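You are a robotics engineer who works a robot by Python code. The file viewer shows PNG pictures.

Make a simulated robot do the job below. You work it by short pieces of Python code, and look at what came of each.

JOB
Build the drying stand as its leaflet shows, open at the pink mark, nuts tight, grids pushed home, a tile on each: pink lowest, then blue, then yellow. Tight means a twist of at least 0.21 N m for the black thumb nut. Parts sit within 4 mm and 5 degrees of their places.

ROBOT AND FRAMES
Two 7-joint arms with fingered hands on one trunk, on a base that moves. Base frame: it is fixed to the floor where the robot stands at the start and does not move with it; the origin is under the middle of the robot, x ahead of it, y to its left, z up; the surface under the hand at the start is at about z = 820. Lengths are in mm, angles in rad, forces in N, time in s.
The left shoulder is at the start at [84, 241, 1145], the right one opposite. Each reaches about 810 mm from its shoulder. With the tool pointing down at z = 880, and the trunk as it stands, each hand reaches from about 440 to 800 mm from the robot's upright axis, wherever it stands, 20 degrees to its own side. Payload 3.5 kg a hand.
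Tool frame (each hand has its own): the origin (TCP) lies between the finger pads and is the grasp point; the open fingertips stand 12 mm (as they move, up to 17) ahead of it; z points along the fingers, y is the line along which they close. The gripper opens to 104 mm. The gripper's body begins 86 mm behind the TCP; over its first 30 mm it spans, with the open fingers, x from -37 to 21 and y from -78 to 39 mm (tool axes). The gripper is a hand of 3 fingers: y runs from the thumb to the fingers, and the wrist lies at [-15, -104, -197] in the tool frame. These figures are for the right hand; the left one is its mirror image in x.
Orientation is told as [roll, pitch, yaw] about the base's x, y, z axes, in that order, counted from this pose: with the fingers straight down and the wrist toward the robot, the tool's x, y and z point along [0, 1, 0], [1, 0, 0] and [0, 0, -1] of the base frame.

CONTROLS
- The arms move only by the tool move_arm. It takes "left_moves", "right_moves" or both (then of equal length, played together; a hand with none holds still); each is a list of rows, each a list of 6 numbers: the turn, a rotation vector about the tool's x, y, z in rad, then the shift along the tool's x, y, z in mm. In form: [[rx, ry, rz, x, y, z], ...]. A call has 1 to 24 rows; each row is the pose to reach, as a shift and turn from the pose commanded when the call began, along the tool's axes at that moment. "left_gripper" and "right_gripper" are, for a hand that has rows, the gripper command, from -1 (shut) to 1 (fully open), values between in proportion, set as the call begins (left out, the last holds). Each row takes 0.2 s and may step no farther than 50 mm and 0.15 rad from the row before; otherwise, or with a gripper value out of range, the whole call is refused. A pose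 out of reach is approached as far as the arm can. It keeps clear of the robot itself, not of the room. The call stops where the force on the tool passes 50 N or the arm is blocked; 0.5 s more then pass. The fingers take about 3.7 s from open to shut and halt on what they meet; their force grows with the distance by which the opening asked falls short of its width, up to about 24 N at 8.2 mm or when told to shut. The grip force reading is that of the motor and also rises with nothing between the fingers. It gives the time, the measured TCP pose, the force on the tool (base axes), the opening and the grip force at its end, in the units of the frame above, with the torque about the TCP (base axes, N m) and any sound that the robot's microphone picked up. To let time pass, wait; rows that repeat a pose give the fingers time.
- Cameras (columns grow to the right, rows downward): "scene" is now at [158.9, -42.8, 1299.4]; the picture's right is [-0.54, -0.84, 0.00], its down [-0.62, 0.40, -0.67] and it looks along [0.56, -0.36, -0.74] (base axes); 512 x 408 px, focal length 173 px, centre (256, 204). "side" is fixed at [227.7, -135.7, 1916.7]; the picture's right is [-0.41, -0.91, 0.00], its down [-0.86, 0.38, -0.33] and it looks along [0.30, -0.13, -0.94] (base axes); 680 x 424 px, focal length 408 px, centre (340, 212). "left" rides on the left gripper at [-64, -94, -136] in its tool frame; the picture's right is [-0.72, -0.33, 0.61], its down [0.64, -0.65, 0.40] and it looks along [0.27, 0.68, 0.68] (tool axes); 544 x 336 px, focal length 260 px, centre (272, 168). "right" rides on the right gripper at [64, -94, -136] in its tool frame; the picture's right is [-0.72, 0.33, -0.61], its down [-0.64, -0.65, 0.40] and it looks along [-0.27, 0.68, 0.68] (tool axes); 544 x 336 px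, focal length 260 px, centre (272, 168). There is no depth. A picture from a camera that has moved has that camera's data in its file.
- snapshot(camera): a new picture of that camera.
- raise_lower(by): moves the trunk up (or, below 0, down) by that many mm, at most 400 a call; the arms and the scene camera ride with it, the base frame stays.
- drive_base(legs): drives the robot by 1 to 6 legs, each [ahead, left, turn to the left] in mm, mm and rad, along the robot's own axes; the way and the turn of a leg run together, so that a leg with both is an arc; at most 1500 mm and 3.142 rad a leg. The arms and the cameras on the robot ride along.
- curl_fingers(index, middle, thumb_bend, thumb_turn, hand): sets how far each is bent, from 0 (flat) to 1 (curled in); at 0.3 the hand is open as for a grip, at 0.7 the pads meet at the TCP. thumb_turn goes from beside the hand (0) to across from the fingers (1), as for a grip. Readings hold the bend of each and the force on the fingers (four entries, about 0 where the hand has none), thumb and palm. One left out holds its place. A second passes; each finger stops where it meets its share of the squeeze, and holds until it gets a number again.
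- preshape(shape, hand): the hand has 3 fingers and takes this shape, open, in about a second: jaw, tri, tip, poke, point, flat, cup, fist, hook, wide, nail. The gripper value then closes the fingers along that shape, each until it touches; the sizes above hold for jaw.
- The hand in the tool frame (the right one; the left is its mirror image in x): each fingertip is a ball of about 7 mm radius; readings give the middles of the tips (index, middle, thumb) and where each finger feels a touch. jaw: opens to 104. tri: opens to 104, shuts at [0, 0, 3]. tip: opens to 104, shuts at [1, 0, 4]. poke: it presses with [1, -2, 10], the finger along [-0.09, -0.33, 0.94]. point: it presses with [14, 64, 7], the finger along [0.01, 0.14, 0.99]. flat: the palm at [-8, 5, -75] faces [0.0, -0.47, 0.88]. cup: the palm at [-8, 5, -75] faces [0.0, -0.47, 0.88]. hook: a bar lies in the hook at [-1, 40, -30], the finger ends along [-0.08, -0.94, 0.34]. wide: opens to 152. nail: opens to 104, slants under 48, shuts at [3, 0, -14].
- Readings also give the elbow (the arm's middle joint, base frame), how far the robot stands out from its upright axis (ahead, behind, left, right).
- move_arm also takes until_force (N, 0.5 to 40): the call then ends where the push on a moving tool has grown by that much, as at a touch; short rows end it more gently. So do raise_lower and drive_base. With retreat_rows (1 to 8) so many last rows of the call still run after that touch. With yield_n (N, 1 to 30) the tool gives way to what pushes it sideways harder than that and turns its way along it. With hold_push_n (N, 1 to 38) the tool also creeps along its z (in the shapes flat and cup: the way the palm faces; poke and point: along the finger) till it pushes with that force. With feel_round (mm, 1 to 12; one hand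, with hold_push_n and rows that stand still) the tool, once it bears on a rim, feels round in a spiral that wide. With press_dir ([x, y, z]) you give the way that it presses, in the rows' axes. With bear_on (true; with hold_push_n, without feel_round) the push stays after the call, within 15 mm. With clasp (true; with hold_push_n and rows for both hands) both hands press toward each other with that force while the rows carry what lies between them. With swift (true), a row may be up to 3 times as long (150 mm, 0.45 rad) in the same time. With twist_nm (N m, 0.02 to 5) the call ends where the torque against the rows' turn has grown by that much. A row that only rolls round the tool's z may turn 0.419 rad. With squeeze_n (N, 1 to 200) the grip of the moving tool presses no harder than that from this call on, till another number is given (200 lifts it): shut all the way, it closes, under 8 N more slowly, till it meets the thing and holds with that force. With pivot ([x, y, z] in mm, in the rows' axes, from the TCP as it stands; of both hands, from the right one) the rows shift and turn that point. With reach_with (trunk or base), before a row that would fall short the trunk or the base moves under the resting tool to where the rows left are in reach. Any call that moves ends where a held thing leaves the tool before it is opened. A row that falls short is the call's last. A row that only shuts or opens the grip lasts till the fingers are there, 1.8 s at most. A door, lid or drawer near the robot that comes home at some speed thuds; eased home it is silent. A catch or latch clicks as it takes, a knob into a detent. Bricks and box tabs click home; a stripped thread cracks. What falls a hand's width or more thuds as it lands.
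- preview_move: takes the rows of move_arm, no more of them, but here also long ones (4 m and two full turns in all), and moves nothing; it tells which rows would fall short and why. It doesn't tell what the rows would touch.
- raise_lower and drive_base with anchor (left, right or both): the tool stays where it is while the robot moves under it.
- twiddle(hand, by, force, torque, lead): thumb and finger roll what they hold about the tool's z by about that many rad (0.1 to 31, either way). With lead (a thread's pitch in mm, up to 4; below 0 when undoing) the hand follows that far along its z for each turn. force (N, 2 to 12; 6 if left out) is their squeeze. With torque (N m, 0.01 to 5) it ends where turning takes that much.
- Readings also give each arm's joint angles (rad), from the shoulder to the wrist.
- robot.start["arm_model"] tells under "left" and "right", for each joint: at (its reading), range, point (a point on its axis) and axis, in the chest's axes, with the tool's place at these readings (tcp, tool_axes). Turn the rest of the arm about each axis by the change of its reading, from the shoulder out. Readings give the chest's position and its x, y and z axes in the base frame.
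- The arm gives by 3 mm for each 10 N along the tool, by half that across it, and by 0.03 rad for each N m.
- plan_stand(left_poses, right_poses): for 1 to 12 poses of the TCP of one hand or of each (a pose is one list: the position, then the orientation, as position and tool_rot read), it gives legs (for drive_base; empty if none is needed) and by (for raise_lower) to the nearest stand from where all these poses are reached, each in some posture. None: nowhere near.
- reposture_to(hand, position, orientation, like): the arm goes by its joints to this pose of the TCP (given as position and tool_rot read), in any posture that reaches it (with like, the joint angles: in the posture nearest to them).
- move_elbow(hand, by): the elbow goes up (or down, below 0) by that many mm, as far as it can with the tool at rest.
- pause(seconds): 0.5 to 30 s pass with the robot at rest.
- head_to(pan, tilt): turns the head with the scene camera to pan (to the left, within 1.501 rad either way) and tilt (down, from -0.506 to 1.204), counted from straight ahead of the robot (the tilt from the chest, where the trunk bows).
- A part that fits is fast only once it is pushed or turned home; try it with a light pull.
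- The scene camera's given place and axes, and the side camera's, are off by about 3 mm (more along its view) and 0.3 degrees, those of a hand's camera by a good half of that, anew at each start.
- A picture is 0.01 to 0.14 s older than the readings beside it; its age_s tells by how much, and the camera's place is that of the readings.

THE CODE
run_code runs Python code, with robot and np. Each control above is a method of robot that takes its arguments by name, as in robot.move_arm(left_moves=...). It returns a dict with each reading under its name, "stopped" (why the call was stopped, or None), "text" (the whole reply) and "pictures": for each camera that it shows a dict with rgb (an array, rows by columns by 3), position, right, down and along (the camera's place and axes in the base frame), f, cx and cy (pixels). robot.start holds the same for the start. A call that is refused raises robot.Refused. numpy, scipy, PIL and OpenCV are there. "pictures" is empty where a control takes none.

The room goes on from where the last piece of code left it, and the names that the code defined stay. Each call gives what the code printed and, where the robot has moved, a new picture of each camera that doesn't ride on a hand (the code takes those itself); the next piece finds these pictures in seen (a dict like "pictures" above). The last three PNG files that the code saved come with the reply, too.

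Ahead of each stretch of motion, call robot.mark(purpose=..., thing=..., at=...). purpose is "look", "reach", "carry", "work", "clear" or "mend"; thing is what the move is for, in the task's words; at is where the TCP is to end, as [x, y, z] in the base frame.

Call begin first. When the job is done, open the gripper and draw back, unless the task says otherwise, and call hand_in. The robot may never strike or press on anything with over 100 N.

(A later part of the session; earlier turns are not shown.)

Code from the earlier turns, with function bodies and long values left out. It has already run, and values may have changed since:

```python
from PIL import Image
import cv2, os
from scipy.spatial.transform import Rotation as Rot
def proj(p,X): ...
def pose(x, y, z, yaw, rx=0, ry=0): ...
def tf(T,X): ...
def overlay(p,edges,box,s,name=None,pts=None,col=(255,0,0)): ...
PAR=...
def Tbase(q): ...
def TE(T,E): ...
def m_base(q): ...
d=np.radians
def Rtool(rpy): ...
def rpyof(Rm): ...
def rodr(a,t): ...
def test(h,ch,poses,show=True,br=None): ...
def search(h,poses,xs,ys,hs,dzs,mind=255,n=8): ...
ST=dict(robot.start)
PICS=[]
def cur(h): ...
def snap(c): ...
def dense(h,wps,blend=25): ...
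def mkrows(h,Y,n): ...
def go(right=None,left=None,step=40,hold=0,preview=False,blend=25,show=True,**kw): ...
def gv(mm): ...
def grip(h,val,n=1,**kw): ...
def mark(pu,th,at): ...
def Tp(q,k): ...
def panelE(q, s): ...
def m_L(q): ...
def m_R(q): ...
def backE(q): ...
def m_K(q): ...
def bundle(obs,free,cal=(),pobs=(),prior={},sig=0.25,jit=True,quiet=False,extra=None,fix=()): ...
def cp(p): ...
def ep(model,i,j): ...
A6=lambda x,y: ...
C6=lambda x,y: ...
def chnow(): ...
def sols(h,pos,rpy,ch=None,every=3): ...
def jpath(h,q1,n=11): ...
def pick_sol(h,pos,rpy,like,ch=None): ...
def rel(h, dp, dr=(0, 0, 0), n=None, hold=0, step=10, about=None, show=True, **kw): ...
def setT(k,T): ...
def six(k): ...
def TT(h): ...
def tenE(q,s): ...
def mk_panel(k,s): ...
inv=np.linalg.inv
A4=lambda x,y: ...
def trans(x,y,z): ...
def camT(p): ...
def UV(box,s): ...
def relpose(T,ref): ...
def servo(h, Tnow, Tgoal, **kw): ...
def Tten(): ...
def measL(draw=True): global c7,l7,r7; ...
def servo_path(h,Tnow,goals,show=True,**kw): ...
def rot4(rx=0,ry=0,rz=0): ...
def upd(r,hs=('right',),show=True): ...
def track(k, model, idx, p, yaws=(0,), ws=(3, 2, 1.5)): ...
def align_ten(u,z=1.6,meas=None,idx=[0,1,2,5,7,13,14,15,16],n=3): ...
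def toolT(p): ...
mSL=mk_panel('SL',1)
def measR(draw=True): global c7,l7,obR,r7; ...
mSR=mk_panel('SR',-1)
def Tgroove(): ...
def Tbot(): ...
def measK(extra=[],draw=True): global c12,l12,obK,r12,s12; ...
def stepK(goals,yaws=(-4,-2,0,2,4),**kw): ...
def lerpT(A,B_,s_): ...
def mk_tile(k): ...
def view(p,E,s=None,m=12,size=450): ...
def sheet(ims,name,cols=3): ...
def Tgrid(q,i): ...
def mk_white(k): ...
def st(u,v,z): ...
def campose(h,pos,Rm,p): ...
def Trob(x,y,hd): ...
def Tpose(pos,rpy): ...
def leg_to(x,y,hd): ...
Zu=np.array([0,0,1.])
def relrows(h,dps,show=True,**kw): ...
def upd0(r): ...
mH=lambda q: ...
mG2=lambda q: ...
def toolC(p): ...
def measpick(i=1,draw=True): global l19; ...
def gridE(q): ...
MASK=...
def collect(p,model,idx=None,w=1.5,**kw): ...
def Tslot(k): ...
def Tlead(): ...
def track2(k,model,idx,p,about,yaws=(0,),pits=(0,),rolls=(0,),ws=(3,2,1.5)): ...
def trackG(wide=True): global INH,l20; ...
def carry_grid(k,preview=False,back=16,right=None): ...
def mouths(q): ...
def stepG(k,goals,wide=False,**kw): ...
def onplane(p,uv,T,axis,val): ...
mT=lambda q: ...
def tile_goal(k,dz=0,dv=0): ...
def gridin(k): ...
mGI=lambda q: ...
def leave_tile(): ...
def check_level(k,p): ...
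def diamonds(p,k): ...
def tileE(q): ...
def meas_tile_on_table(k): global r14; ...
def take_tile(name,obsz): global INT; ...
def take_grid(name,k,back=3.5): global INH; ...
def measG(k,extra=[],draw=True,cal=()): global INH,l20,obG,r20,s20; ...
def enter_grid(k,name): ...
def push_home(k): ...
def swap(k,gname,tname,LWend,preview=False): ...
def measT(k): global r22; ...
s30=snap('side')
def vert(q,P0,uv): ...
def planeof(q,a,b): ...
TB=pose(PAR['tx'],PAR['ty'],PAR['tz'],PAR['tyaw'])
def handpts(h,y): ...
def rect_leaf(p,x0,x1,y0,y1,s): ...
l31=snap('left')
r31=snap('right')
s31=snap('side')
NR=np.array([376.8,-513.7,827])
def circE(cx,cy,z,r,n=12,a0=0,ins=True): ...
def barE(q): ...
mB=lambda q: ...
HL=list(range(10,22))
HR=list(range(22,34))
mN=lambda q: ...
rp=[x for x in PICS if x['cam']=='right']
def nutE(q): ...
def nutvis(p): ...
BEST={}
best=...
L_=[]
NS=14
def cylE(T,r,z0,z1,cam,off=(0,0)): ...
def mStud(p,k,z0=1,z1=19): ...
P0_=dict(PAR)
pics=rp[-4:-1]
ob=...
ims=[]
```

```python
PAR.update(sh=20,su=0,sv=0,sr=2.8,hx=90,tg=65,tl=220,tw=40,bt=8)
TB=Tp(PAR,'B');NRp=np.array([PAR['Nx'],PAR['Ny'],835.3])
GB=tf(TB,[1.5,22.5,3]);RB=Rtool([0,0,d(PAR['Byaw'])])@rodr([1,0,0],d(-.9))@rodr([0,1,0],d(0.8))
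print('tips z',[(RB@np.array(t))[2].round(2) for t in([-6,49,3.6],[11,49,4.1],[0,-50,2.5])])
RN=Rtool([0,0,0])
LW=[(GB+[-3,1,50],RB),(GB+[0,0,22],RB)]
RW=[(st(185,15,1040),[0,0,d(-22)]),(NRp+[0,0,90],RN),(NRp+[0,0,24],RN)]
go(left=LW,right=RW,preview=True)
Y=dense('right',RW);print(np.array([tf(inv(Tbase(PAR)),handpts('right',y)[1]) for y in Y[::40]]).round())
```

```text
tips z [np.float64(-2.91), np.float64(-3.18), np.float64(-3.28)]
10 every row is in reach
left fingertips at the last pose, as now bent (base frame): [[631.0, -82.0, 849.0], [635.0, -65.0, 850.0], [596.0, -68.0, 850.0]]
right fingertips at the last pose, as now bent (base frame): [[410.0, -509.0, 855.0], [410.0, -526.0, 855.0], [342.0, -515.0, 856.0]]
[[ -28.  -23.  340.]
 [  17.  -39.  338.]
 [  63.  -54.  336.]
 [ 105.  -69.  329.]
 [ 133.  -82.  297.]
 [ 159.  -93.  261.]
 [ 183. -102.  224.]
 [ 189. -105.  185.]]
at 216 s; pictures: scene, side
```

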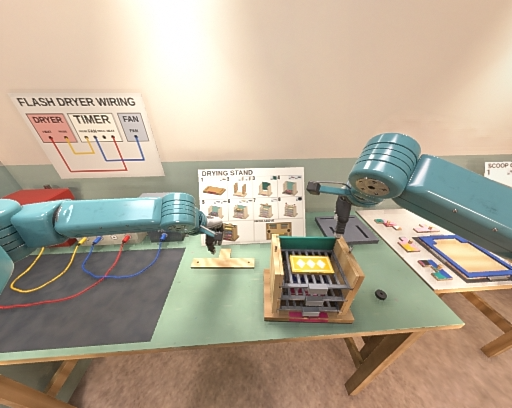

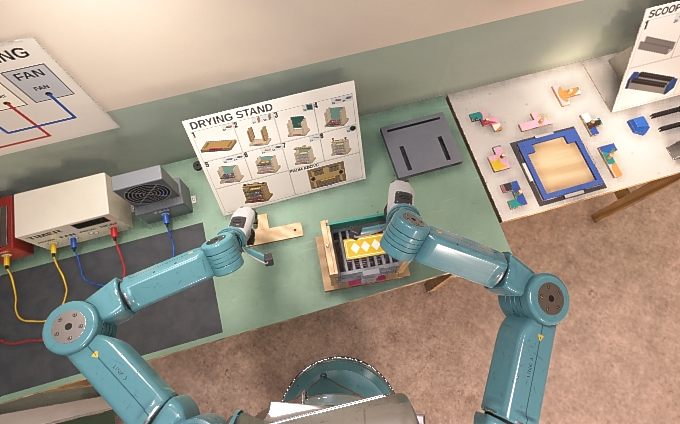

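```python
mark('reach','top bar and black thumb nut',GB)
upd(robot.preshape(shape='tip',hand='right'));print(ST['right_fingertips'])
go(left=LW,right=RW,step=26,left_gripper=gv(99),right_gripper=gv(40))
print(ST['right_fingertips'],ST['left_fingertips'])
l32=snap('left');r32=snap('right')
overlay(cp(l32),mB(PAR),(0,0,544,336),2.2,'a.png');overlay(cp(r32),mN(PAR),(150,130,350,300),5,'b.png')
```

```text
t 216.9 stopped: None {}
right [457.9, -370.3, 1050.7] [  0.29  -3.32 -36.55] F [-0.4, 0.3, -0.3] T [0.0, -0.01, -0.05] gap 93.4 grip 0.0 ff [0.0, 0.1, 0.1, 0.0, 0.0, 0.0] q [ 1.72  0.39 -1.23  1.78  0.89 -1.8   1.33]
[[2.1, 58.3, 3.0], [-8.7, -3.1, -42.5], [0.2, -57.2, 2.1]]
t 220.2 stopped: None {}
right [376.1, -514.0, 859.1] [-0.06  0.11 -0.23] F [-0.8, 0.5, -0.1] T [-0.02, 0.01, -0.03] gap 39.9 grip 0.1 ff [0.0, 0.0, 0.0, 0.0, 0.0, 0.0] q [ 1.24  0.98 -1.2   1.78  1.1  -0.95  0.32]
left [615.2, -72.9, 853.1] [  0.86  -0.8  -12.61] F [0.4, 0.8, -0.3] T [0.0, 0.0, 0.01] gap 95.4 grip 0.0 ff [0.0, 0.1, 0.0, 0.0, 0.1, 0.1] q [ 1.57  0.91 -1.68  1.91  0.71 -1.27  1.48]
[[-0.1, 26.6, 3.9], [-8.7, -4.0, -46.9], [-0.3, -28.3, 2.9]] [[-6.0, 56.9, 2.6], [10.3, 55.8, 4.1], [-0.4, -56.6, 2.6]]
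at 220 s; pictures: scene, side, a.png, b.png
```

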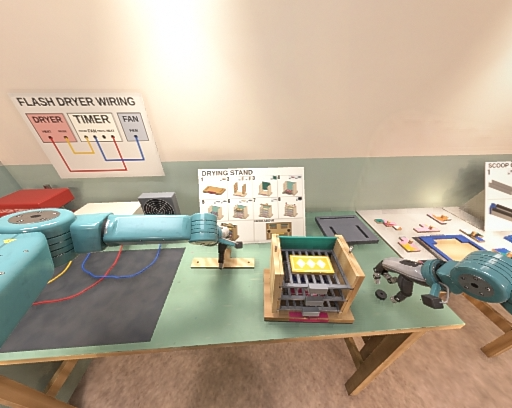

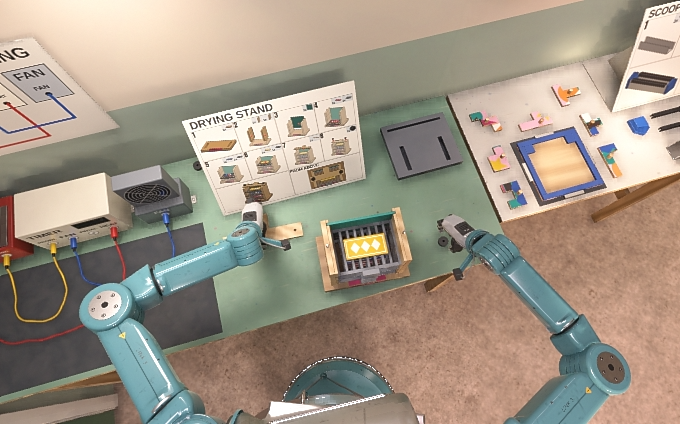

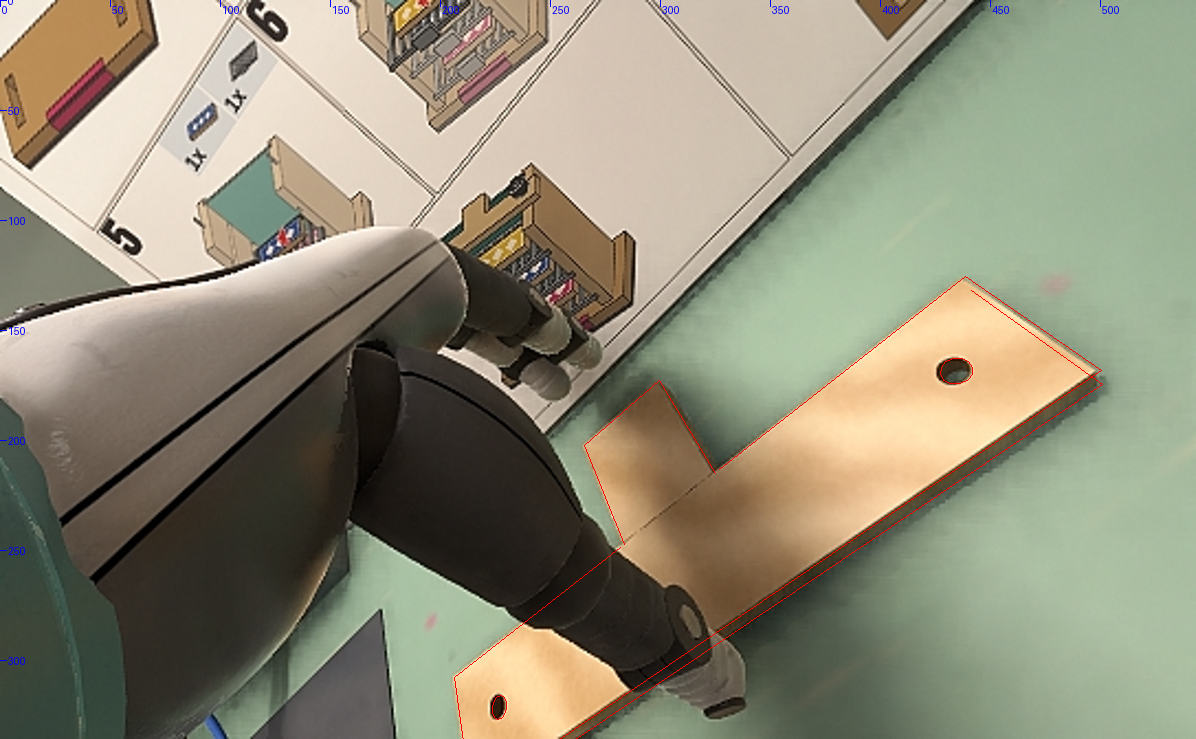

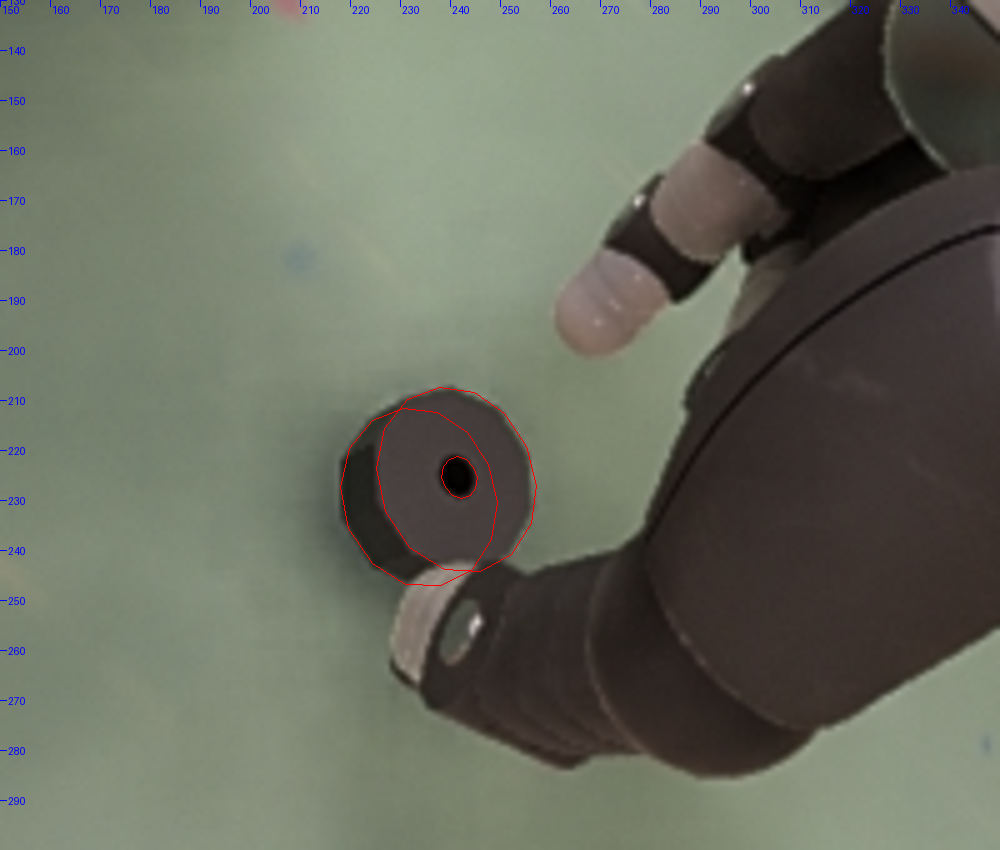

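```python
def measN(p,free=('Nx','Ny'),ws=(3,2,1.2),extra=[],skip=(),**kw):
    for w in ws:
        ob=[collect(p,mN,[i for i in list(range(NS))+nutvis(p) if i not in skip],w=w,trim=.5,chunk=4),collect(p,mN,range(2*NS,2*NS+12),w=min(w,2),trim=0)]
        bundle(ob+extra,list(free),jit=False,quiet=True,**kw)
    M=inv(toolT(p))@Tp(PAR,'N');return M
PAR['Nz']=835.3
M=measN(r32);print(M[:3,3])
p0,Rc=cur('right');dp=Rc@(M[:3,3]-[0,-.7,-1.6]);lat=np.r_[dp[:2],0];print(dp)
mark('reach','black thumb nut',p0+dp)
relrows('right',[lat*.6+dp[2]*Zu*.3,lat+dp[2]*Zu*.65,lat+dp[2]*Zu*.9,dp])
r33=snap('right');M=measN(r33);print(M[:3,3],ST['right_fingertips'])
overlay(cp(r33),mN(PAR),(190,150,330,280),6,'b.png')
```

```text
[ 1.57  0.64 22.85]
[  1.3    1.54 -24.45]
t 221.5 stopped: None {}
right [378.5, -512.2, 833.7] [ 0.06  0.11 -0.23] F [-0.9, 0.4, 0.5] T [-0.04, 0.0, 0.01] gap 39.9 grip 0.0 ff [0.0, 0.0, 0.1, 0.1, 0.0, 0.0] q [ 1.2   0.96 -1.22  1.75  1.06 -0.91  0.33]
[-0.86 -1.82 -1.45] [[-0.1, 26.6, 3.9], [-8.7, -4.0, -46.9], [-0.3, -28.3, 2.9]]
at 222 s; pictures: scene, side, b.png
```

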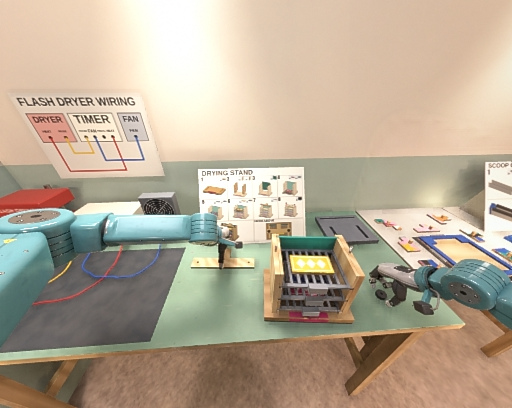

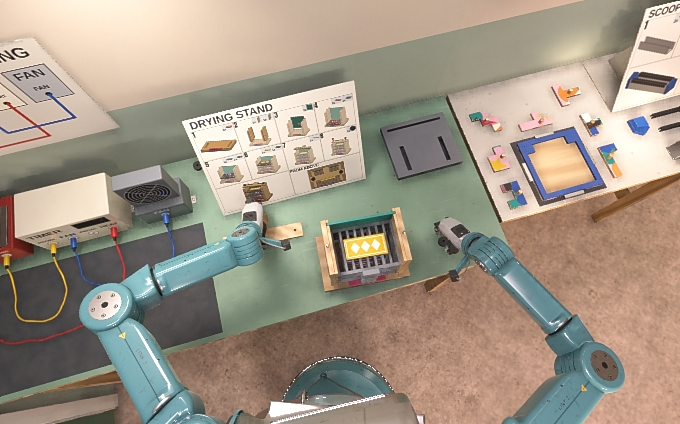

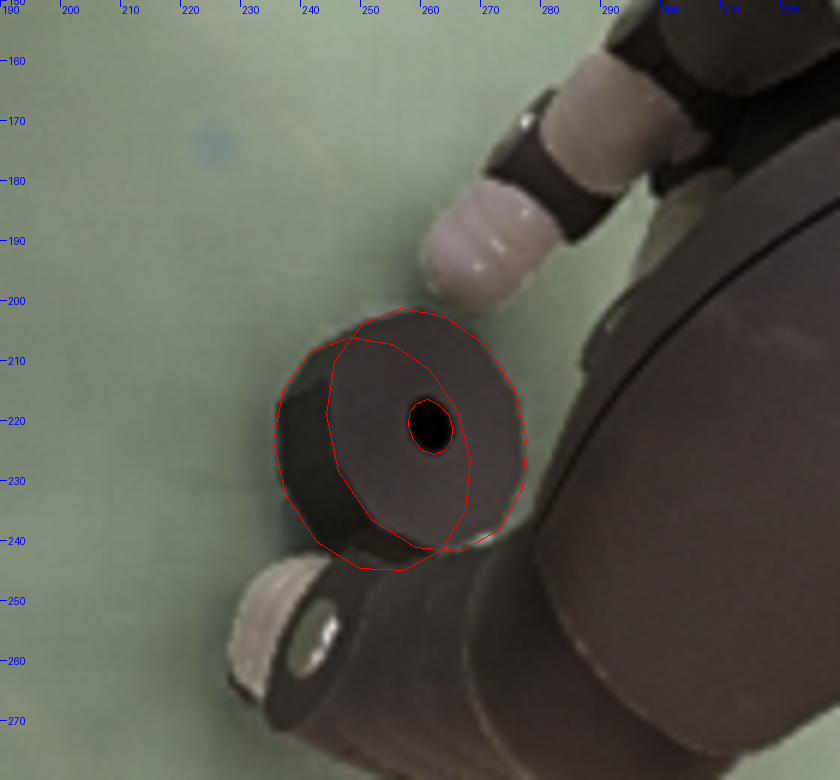

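```python
upd(robot.move_arm(right_moves=[[0,0,0,-0.5,-0.6,0]]*3,right_gripper=-1,squeeze_n=6))
print(ST['right_fingertips'])
r34=snap('right');M=measN(r34);print(M[:3,3])
res=[];Tb=Tbase(PAR)
for u in(160,180,200,220):
 for v in(-110,-80,-50,-20):
  for z in(930,950,970,990):
   for yaw in(15,25,35,45,55):
    for pit in(10,20,30):
        Rm=Rtool([0,-d(pit),d(yaw)]);P=np.array(st(u,v,z));q=campose('right',P,Rm,r34);ok=True
        for X in(st(90,0,1005),st(90,0,1035),st(110,20,1030),st(-90,0,1005),st(-110,-20,1035)):
            uv=proj(q,X)
            if not(10<uv[0]<534 and 8<uv[1]<326) or cv2.pointPolygonTest(MASK['right'],(float(uv[0]),float(uv[1])),True)>-8: ok=False
        if ok:
            c=tf(inv(Tb),q['position']);c[2]=q['position'][2]
            if 1040<c[2]<1080: res.append((round(np.hypot(c[0]-90,c[1])+pit*1.5+yaw*.5),u,v,z,yaw,pit,c.round()))
res.sort(key=lambda x:x[0])
for r_ in res[:14]: print(r_)
overlay(cp(r34),mN(PAR),(190,150,330,280),6,'b.png')
```

```text
t 223.3 stopped: None {'left_mean force': [0.0, 0.22, -0.24], 'right_mean force': [-0.12, -0.04, 0.15], 'right_touch': [[1.1, 11.7, 4.6], None, [-0.7, -14.4, 3.4]]}
right [378.0, -514.4, 834.4] [ 0.06  0.11 -0.23] F [-0.5, 0.3, 0.1] T [0.01, 0.03, 0.02] gap 25.4 grip 6.4 ff [4.7, 0.0, 0.1, 0.0, 4.7, 0.0] q [ 1.2   0.96 -1.22  1.75  1.06 -0.91  0.32]
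[[1.0, 17.5, 3.0], [-9.1, -2.9, -53.9], [-0.2, -19.0, 2.2]]
[-0.42 -0.32 -1.01]
(323, 200, -20, 970, 45, 30, array([ 295., -153., 1040.]))
(323, 200, -20, 990, 45, 30, array([ 295., -153., 1060.]))
(324, 220, -20, 970, 55, 20, array([ 323., -129., 1065.]))
(330, 200, -50, 990, 35, 30, array([ 270., -197., 1060.]))
(339, 220, -20, 970, 45, 30, array([ 315., -153., 1040.]))
(339, 220, -20, 990, 45, 30, array([ 315., -153., 1060.]))
(343, 220, -50, 990, 35, 30, array([ 290., -197., 1060.]))
(353, 220, -20, 970, 55, 30, array([ 336., -134., 1040.]))
(353, 220, -20, 990, 55, 30, array([ 336., -134., 1060.]))
(357, 220, -50, 970, 45, 30, array([ 315., -183., 1040.]))
(365, 220, -80, 970, 35, 30, array([ 290., -227., 1040.]))
(365, 220, -80, 990, 35, 30, array([ 290., -227., 1060.]))
at 223 s; pictures: scene, side, b.png
```

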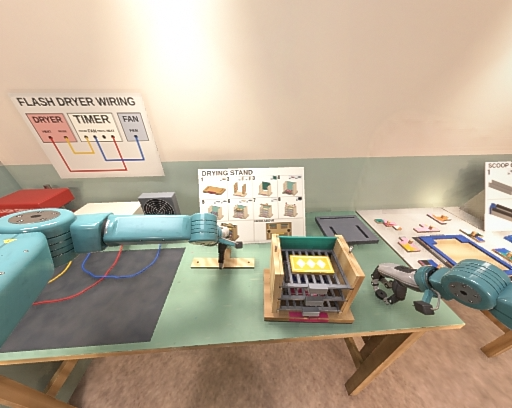

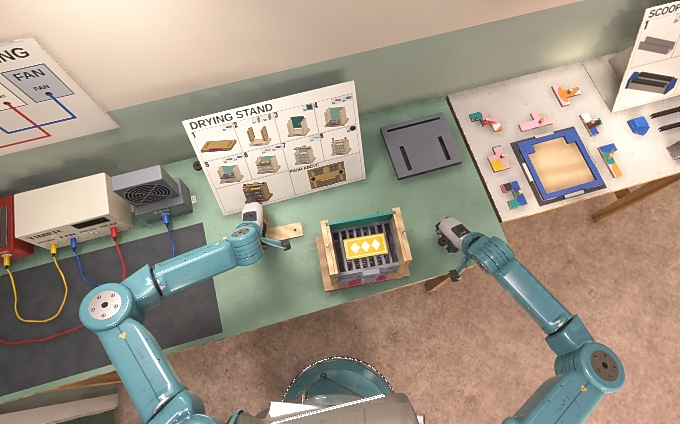

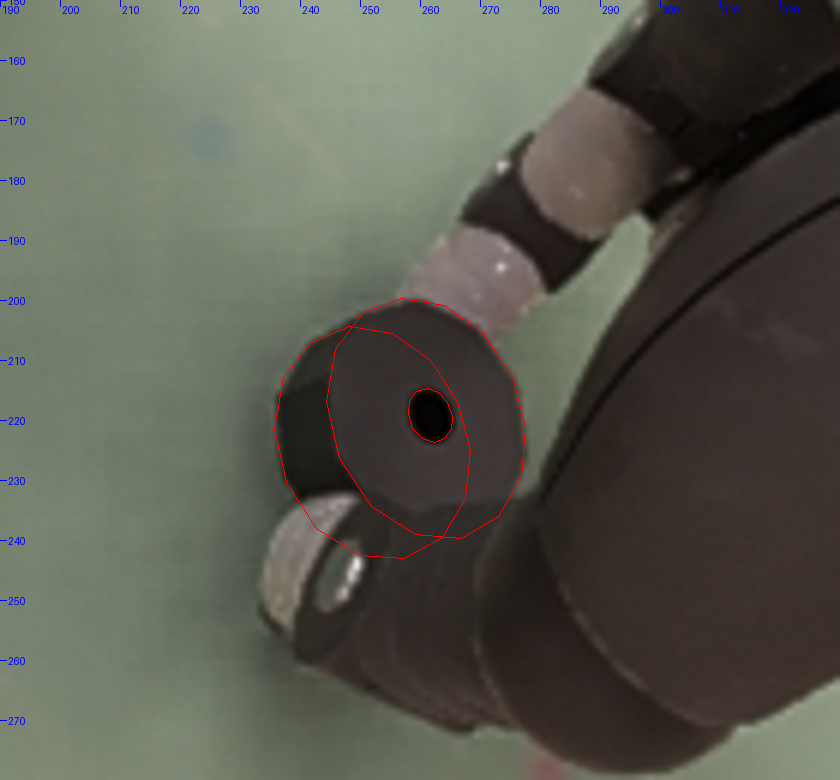

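```python
INN=M.copy()
p0,Rc=cur('right');Ro=Rtool([0,-d(26),d(48)]);Po=np.array(st(205,-25,978))
RW=[(p0+[0,0,35],None),(Po,Ro)]
go(right=RW,preview=True)
mark('carry','black thumb nut',Po)
go(right=RW,step=28)
r35=snap('right');setT('N',toolT(r35)@INN);M=measN(r35,free=('Nx','Ny','Nz'),prior={'Nz':(PAR['Nz'],.3)});print(M[:3,3])
overlay(cp(r35),mN(PAR)+mSL(PAR)[:4]+mSR(PAR)[:4],(0,0,544,336),2.2,'b.png')
IB=[0,1,2,4,5,6,7,8]
def obsB(p,w,idx=IB): return [collect(p,mB,idx,w=w),collect(p,mB,HL+HR,w=min(w,2.5),trim=0)]
l33=snap('left')
for w in(3,1.5): bundle(obsB(l33,w),['Bx','By','Byaw'],jit=False,quiet=True)
Mb=inv(toolT(l33))@Tp(PAR,'B');print('bar mid in tool',tf(Mb,[0,22.5,0]),PAR['Byaw'],np.degrees(rpyof(toolT(l33)[:3,:3])),ST['left_finger_gap'])
```

```text
11 every row is in reach
right fingertips at the last pose, as now bent (base frame): [[366.0, -471.0, 983.0], [345.0, -510.0, 1025.0], [345.0, -497.0, 967.0]]
t 226.8 stopped: None {'right_touch': [[0.8, 13.0, 3.7], None, [1.7, -14.2, 3.1]]}
right [354.6, -484.2, 979.2] [ -0.06 -26.24  48.3 ] F [0.0, -0.1, -0.3] T [0.01, 0.01, 0.01] gap 25.2 grip 6.3 ff [5.2, 0.0, 0.0, 0.0, 5.3, 0.0] q [ 1.16  1.03 -0.86  1.57  2.21 -1.12 -1.08]
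[-0.15  0.05 -0.85]
bar mid in tool [ 1.68 -0.08 24.83] -12.400556772784125 [  0.93  -0.79 -12.58] 95.4
at 227 s; pictures: scene, side, b.png
```

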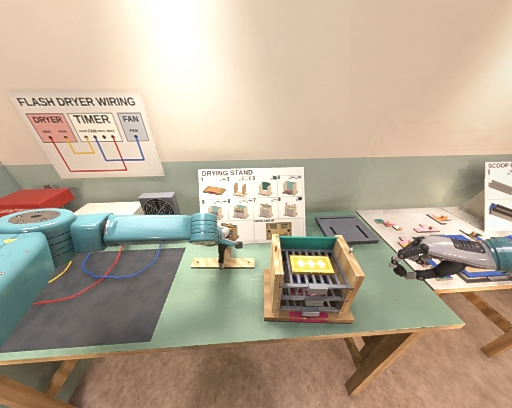

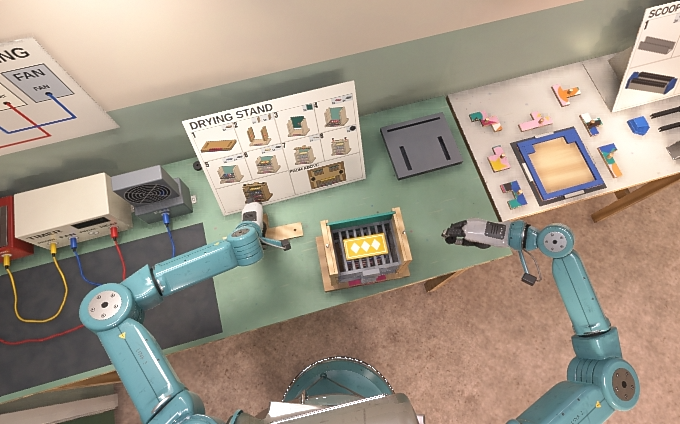

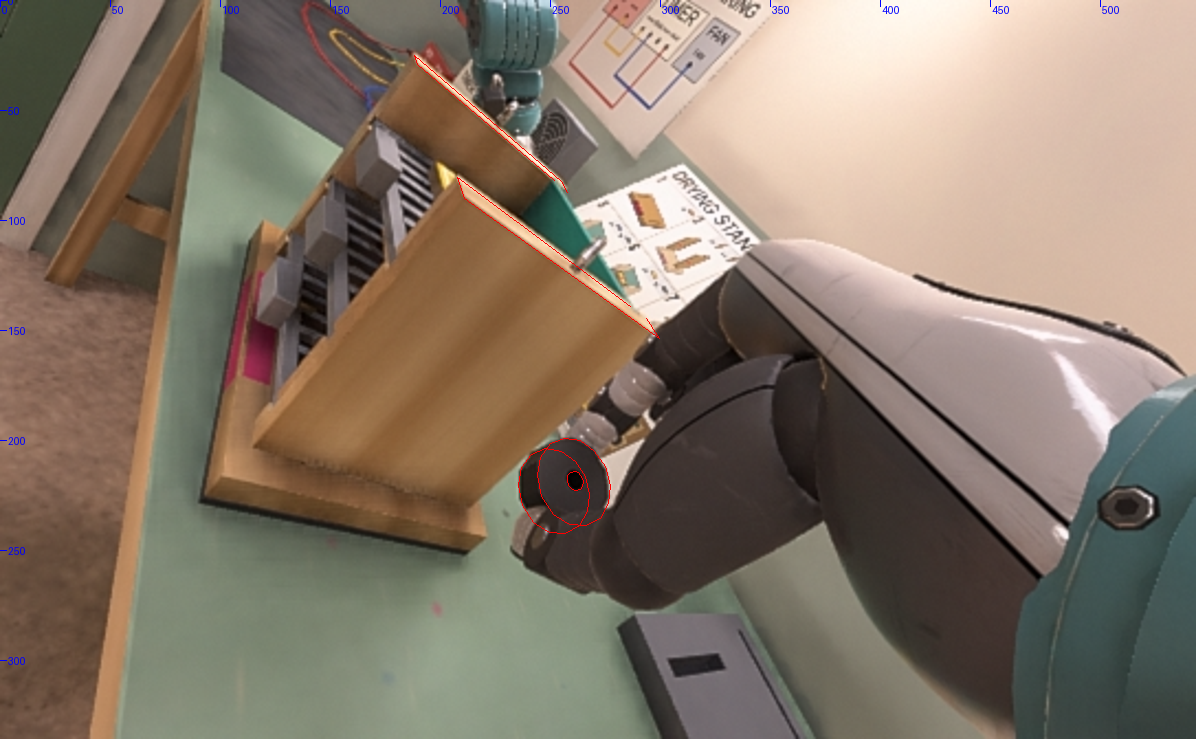

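```python
p0,Rc=cur('left');dp=Rc@(tf(Mb,[0,22.5,0])-[1.0,-.3,3.3]);lat=np.r_[dp[:2],0];print(dp)
mark('reach','top bar',p0+dp)
r=relrows('left',[lat*min(1,z/10)-z*Zu for z in(5,10,15,19,21.5,23.5,25.5)],until_force=3)
print(ST['left_fingertips'])
l33=snap('left')
for w in(3,1.5): bundle(obsB(l33,w),['Bx','By','Byaw'],jit=False,quiet=True)
Mb=inv(toolT(l33))@Tp(PAR,'B');print('bar mid in tool',tf(Mb,[0,22.5,0]))
overlay(cp(l33),mB(PAR),(180,90,544,336),3,'a.png')
```

```text
[  0.73   0.87 -21.51]
t 228.9 stopped: stopped in row 7 (left hand): the force on the tool changed by as much as was asked; the commanded pose now lies on the row's line, as far along as the tool got {'left_touch': [None, [5.6, 59.4, 12.1], None], 'right_touch': [[0.8, 13.2, 4.0], None, [-0.3, -13.8, 2.7]]}
left [615.3, -71.9, 830.2] [  0.86  -0.86 -12.61] F [-0.3, 0.4, 1.7] T [-0.02, 0.0, 0.03] gap 95.1 grip 0.0 ff [0.1, 0.5, 0.0, 0.1, 0.3, 0.0] q [ 1.54  0.9  -1.72  1.88  0.67 -1.22  1.5 ]
[[-6.0, 56.9, 2.6], [10.7, 56.7, 4.3], [-0.4, -56.6, 2.6]]
bar mid in tool [-0.02 -0.59  1.44]
at 229 s; pictures: scene, side, a.png
```

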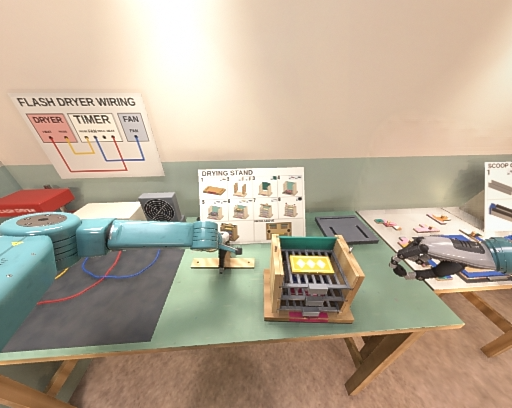

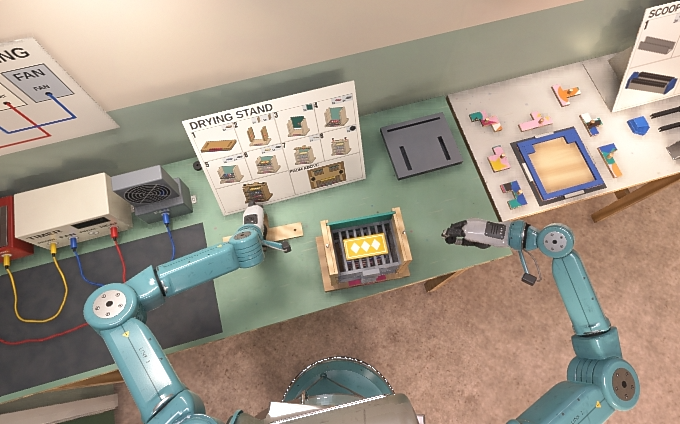

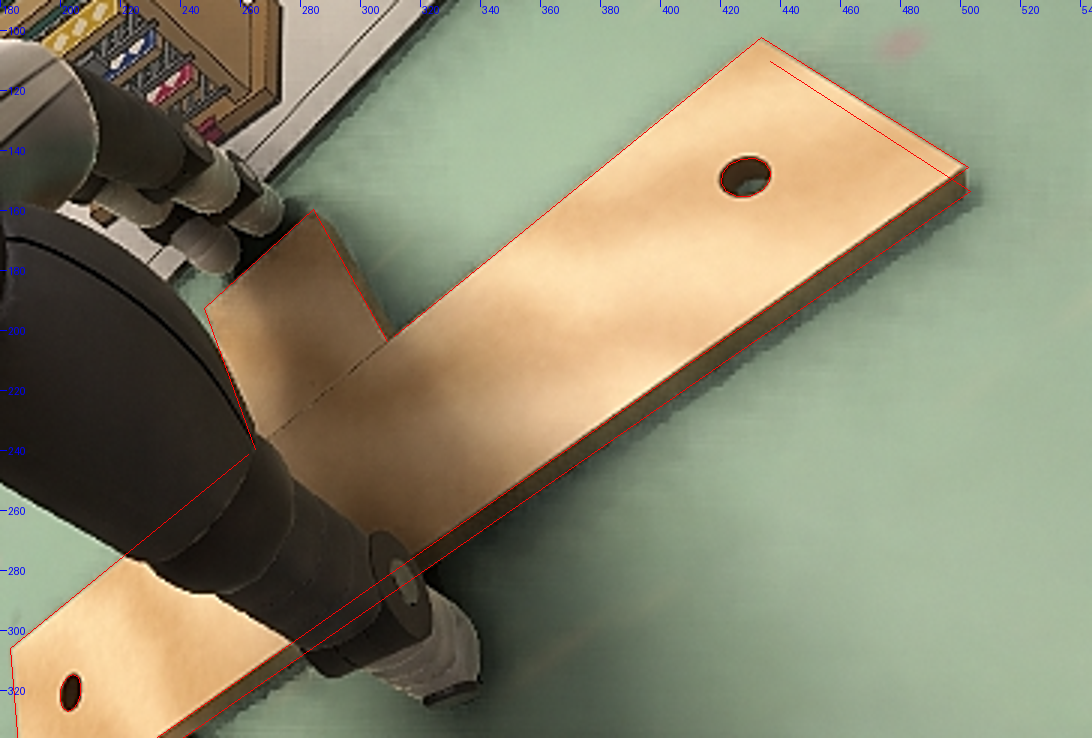

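```python
r=upd(robot.move_arm(left_moves=[[0]*6]*3,left_gripper=-1,squeeze_n=10,hold_push_n=3),('left',))
print(ST['left_fingertips'])
def trackB(ws=(4,2.5,1.5)):
    global l34,INB
    l34=snap('left');setT('B',toolT(l34)@INB)
    for w in ws: bundle(obsB(l34,w),six('B'),jit=False,quiet=True,prior={k:(PAR[k],2) for k in six('B')})
    INB=inv(toolT(l34))@Tp(PAR,'B');print('bar in hand',tf(INB,[0,22.5,0]),np.degrees(Rot.from_matrix(INB[:3,:3]@np.diag([-1,1,-1])).as_rotvec()),'edges z',tf(INB,[0,-20,0])[2].round(2),tf(INB,[0,65,0])[2].round(2))
INB=Mb.copy();trackB()
if ST['left_grasp_force']>7 and ST['left_finger_gap']>75:
    mark('carry','top bar',st(0,22.5,1013))
    relrows('left',[[-z*.15,0,z] for z in(3,9,17,25)])
    trackB();print(ST['left_fingertips'])
overlay(cp(l34),mB(PAR),(180,90,544,336),3,'a.png')
```

```text
t 230.7 stopped: None {'left_mean force': [-0.41, 0.13, 3.37], 'left_touch': [[-5.9, 41.2, 4.1], [9.0, 44.4, 7.7], [-0.9, -46.1, 2.8]], 'right_mean force': [-0.04, -0.07, 0.12], 'right_touch': [[0.0, 13.7, 3.2], None, [-0.9, -13.3, 2.7]]}
left [616.0, -71.2, 831.6] [  0.86  -0.86 -12.49] F [-0.4, 0.9, 3.9] T [0.02, 0.02, 0.0] gap 79.1 grip 10.4 ff [7.4, 4.5, 0.0, 0.0, 12.1, 0.1] q [ 1.54  0.89 -1.71  1.88  0.67 -1.22  1.5 ]
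[[-6.3, 46.2, 4.2], [11.3, 47.1, 4.0], [0.5, -49.4, 2.5]]
bar in hand [ 0.64 -0.58  2.24] [ 0.81 -0.9   0.07] edges z 1.64 2.83
t 231.8 stopped: None {'left_touch': [[-5.3, 40.4, 4.0], [11.0, 41.6, 3.1], [0.1, -44.4, 2.4]], 'right_touch': [[-0.3, 14.1, 4.3], None, [-1.0, -12.9, 2.9]]}
left [611.2, -71.2, 854.3] [  0.86  -0.86 -12.49] F [0.4, 0.6, -0.7] T [0.02, -0.02, 0.01] gap 79.1 grip 10.4 ff [7.5, 3.4, 0.0, 0.0, 11.0, 0.0] q [ 1.58  0.91 -1.69  1.92  0.71 -1.27  1.48]
bar in hand [ 0.85 -0.47  2.16] [ 1.   -2.45  0.13] edges z 1.42 2.9
[[-6.3, 46.2, 4.2], [11.3, 47.1, 4.0], [0.5, -49.4, 2.5]]
at 232 s; pictures: scene, side, a.png
```

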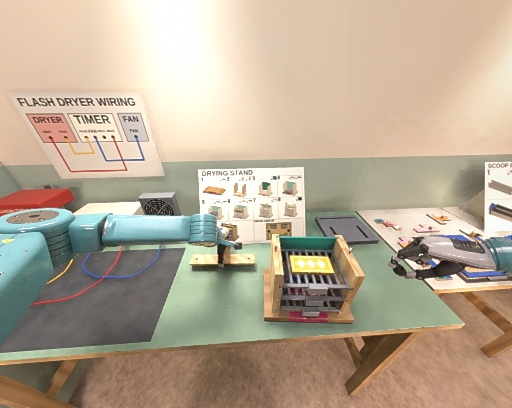

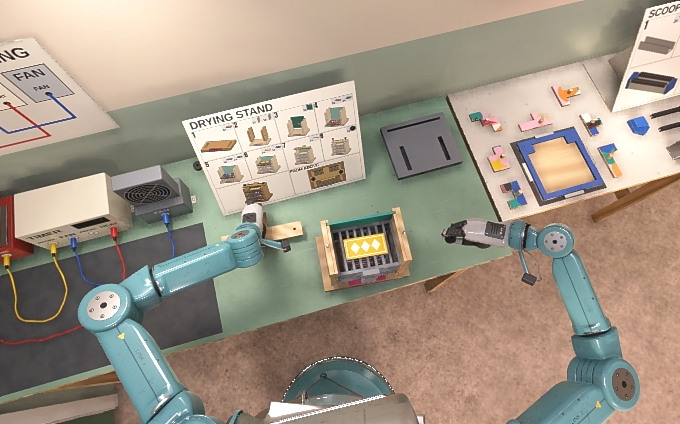

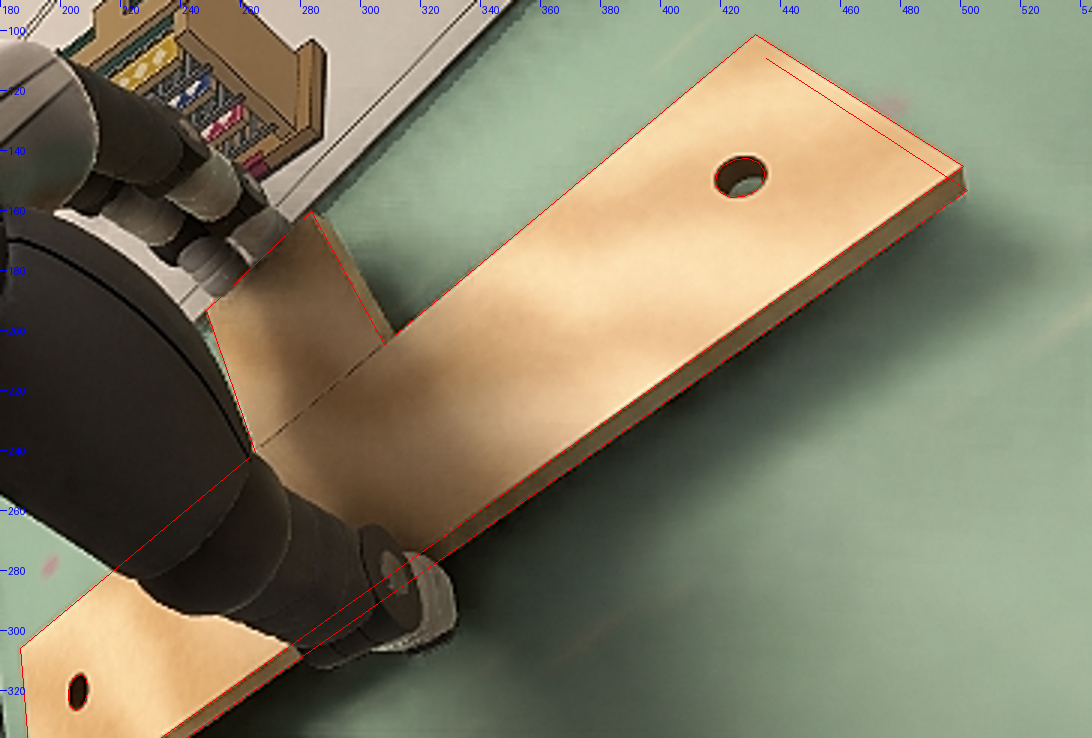

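```python
IB[:]=[0,1,2,4,6,7,8];trackB()
def Tstuds():
    a,b=tf(Tp(PAR,'SL'),[0,0,20]),tf(Tp(PAR,'SR'),[0,0,20]);e=b-a
    return pose(*((a+b)/2+[0,0,8]),np.degrees(np.arctan2(e[1],e[0]))+90)   # bar frame when its underside is at the stud tips
Tg=Tstuds()@trans(0,0,10)@inv(INB);p0,Rc=cur('left');s0=tf(inv(Tbase(PAR)),p0);print(s0,Tg[:3,3],np.degrees(rpyof(Tg[:3,:3])))
zt=Tg[2,3]
LW=[(st(s0[0]+8,s0[1]-50,zt-15),Tg[:3,:3]),(st(s0[0]+50,s0[1]-70,zt+22),None),(st(-30,26,zt+16),None),(Tg[:3,3],None)]
Y=dense('left',LW,22);dm=1e9
for y in Y[::3]:
    T=np.eye(4);T[:3,3]=y[:3];T[:3,:3]=y[3:].reshape(3,3);A=inv(T@INB)
    for X in [st(-96,v,z) for v in(-65,-30,0,30,65) for z in range(842,1003,10)]+[st(u,0,1022) for u in(-90,90)]:
        x=tf(A,X);dm=min(dm,np.linalg.norm(np.maximum(0,np.abs(x-[0,0,-4])-[110,20,4])))
print('clearance',dm)
pv=robot.preview_move(left_moves=mkrows('left',Y,20))['text'];print(pv.split('\n')[0])
if dm>8 and pv.startswith('every'):
    go(left=LW,blend=22,step=25);trackB();r36=snap('right')
    overlay(cp(l34),mB(PAR)+mSL(PAR)[:6]+mSR(PAR)[:6],(0,0,544,336),2.4,'a.png');overlay(cp(r36),mB(PAR)[:10]+mSL(PAR)[:4]+mSR(PAR)[:4],(170,10,330,170),6,'b.png')
```

```text
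bar in hand [ 0.83 -0.46  2.22] [ 1.15 -2.43  0.13] edges z 1.37 3.07
[-257.09  124.85   13.02] [ 451.68 -298.38 1041.78] [  2.43  -1.15 -13.48]
clearance 10.5079626124666
every row is in reach
t 236.1 stopped: None {'left_touch': [[-6.1, 41.2, 4.1], [12.1, 41.2, 4.4], [-0.3, -44.2, 2.3]], 'right_touch': [[0.0, 14.3, 3.5], None, [-1.4, -12.9, 3.1]]}
left [453.0, -299.1, 1041.9] [  2.35  -1.2  -13.12] F [-0.3, -0.4, -0.7] T [-0.01, 0.02, 0.02] gap 79.6 grip 10.2 ff [7.3, 3.4, 0.0, 0.0, 10.6, 0.0] q [ 2.    0.09 -1.58  1.6   1.18 -1.74  1.71]
bar in hand [ 0.8  -0.4   2.18] [ 0.71 -1.86 -0.15] edges z 1.65 2.71
at 236 s; pictures: scene, side, a.png, b.png
```

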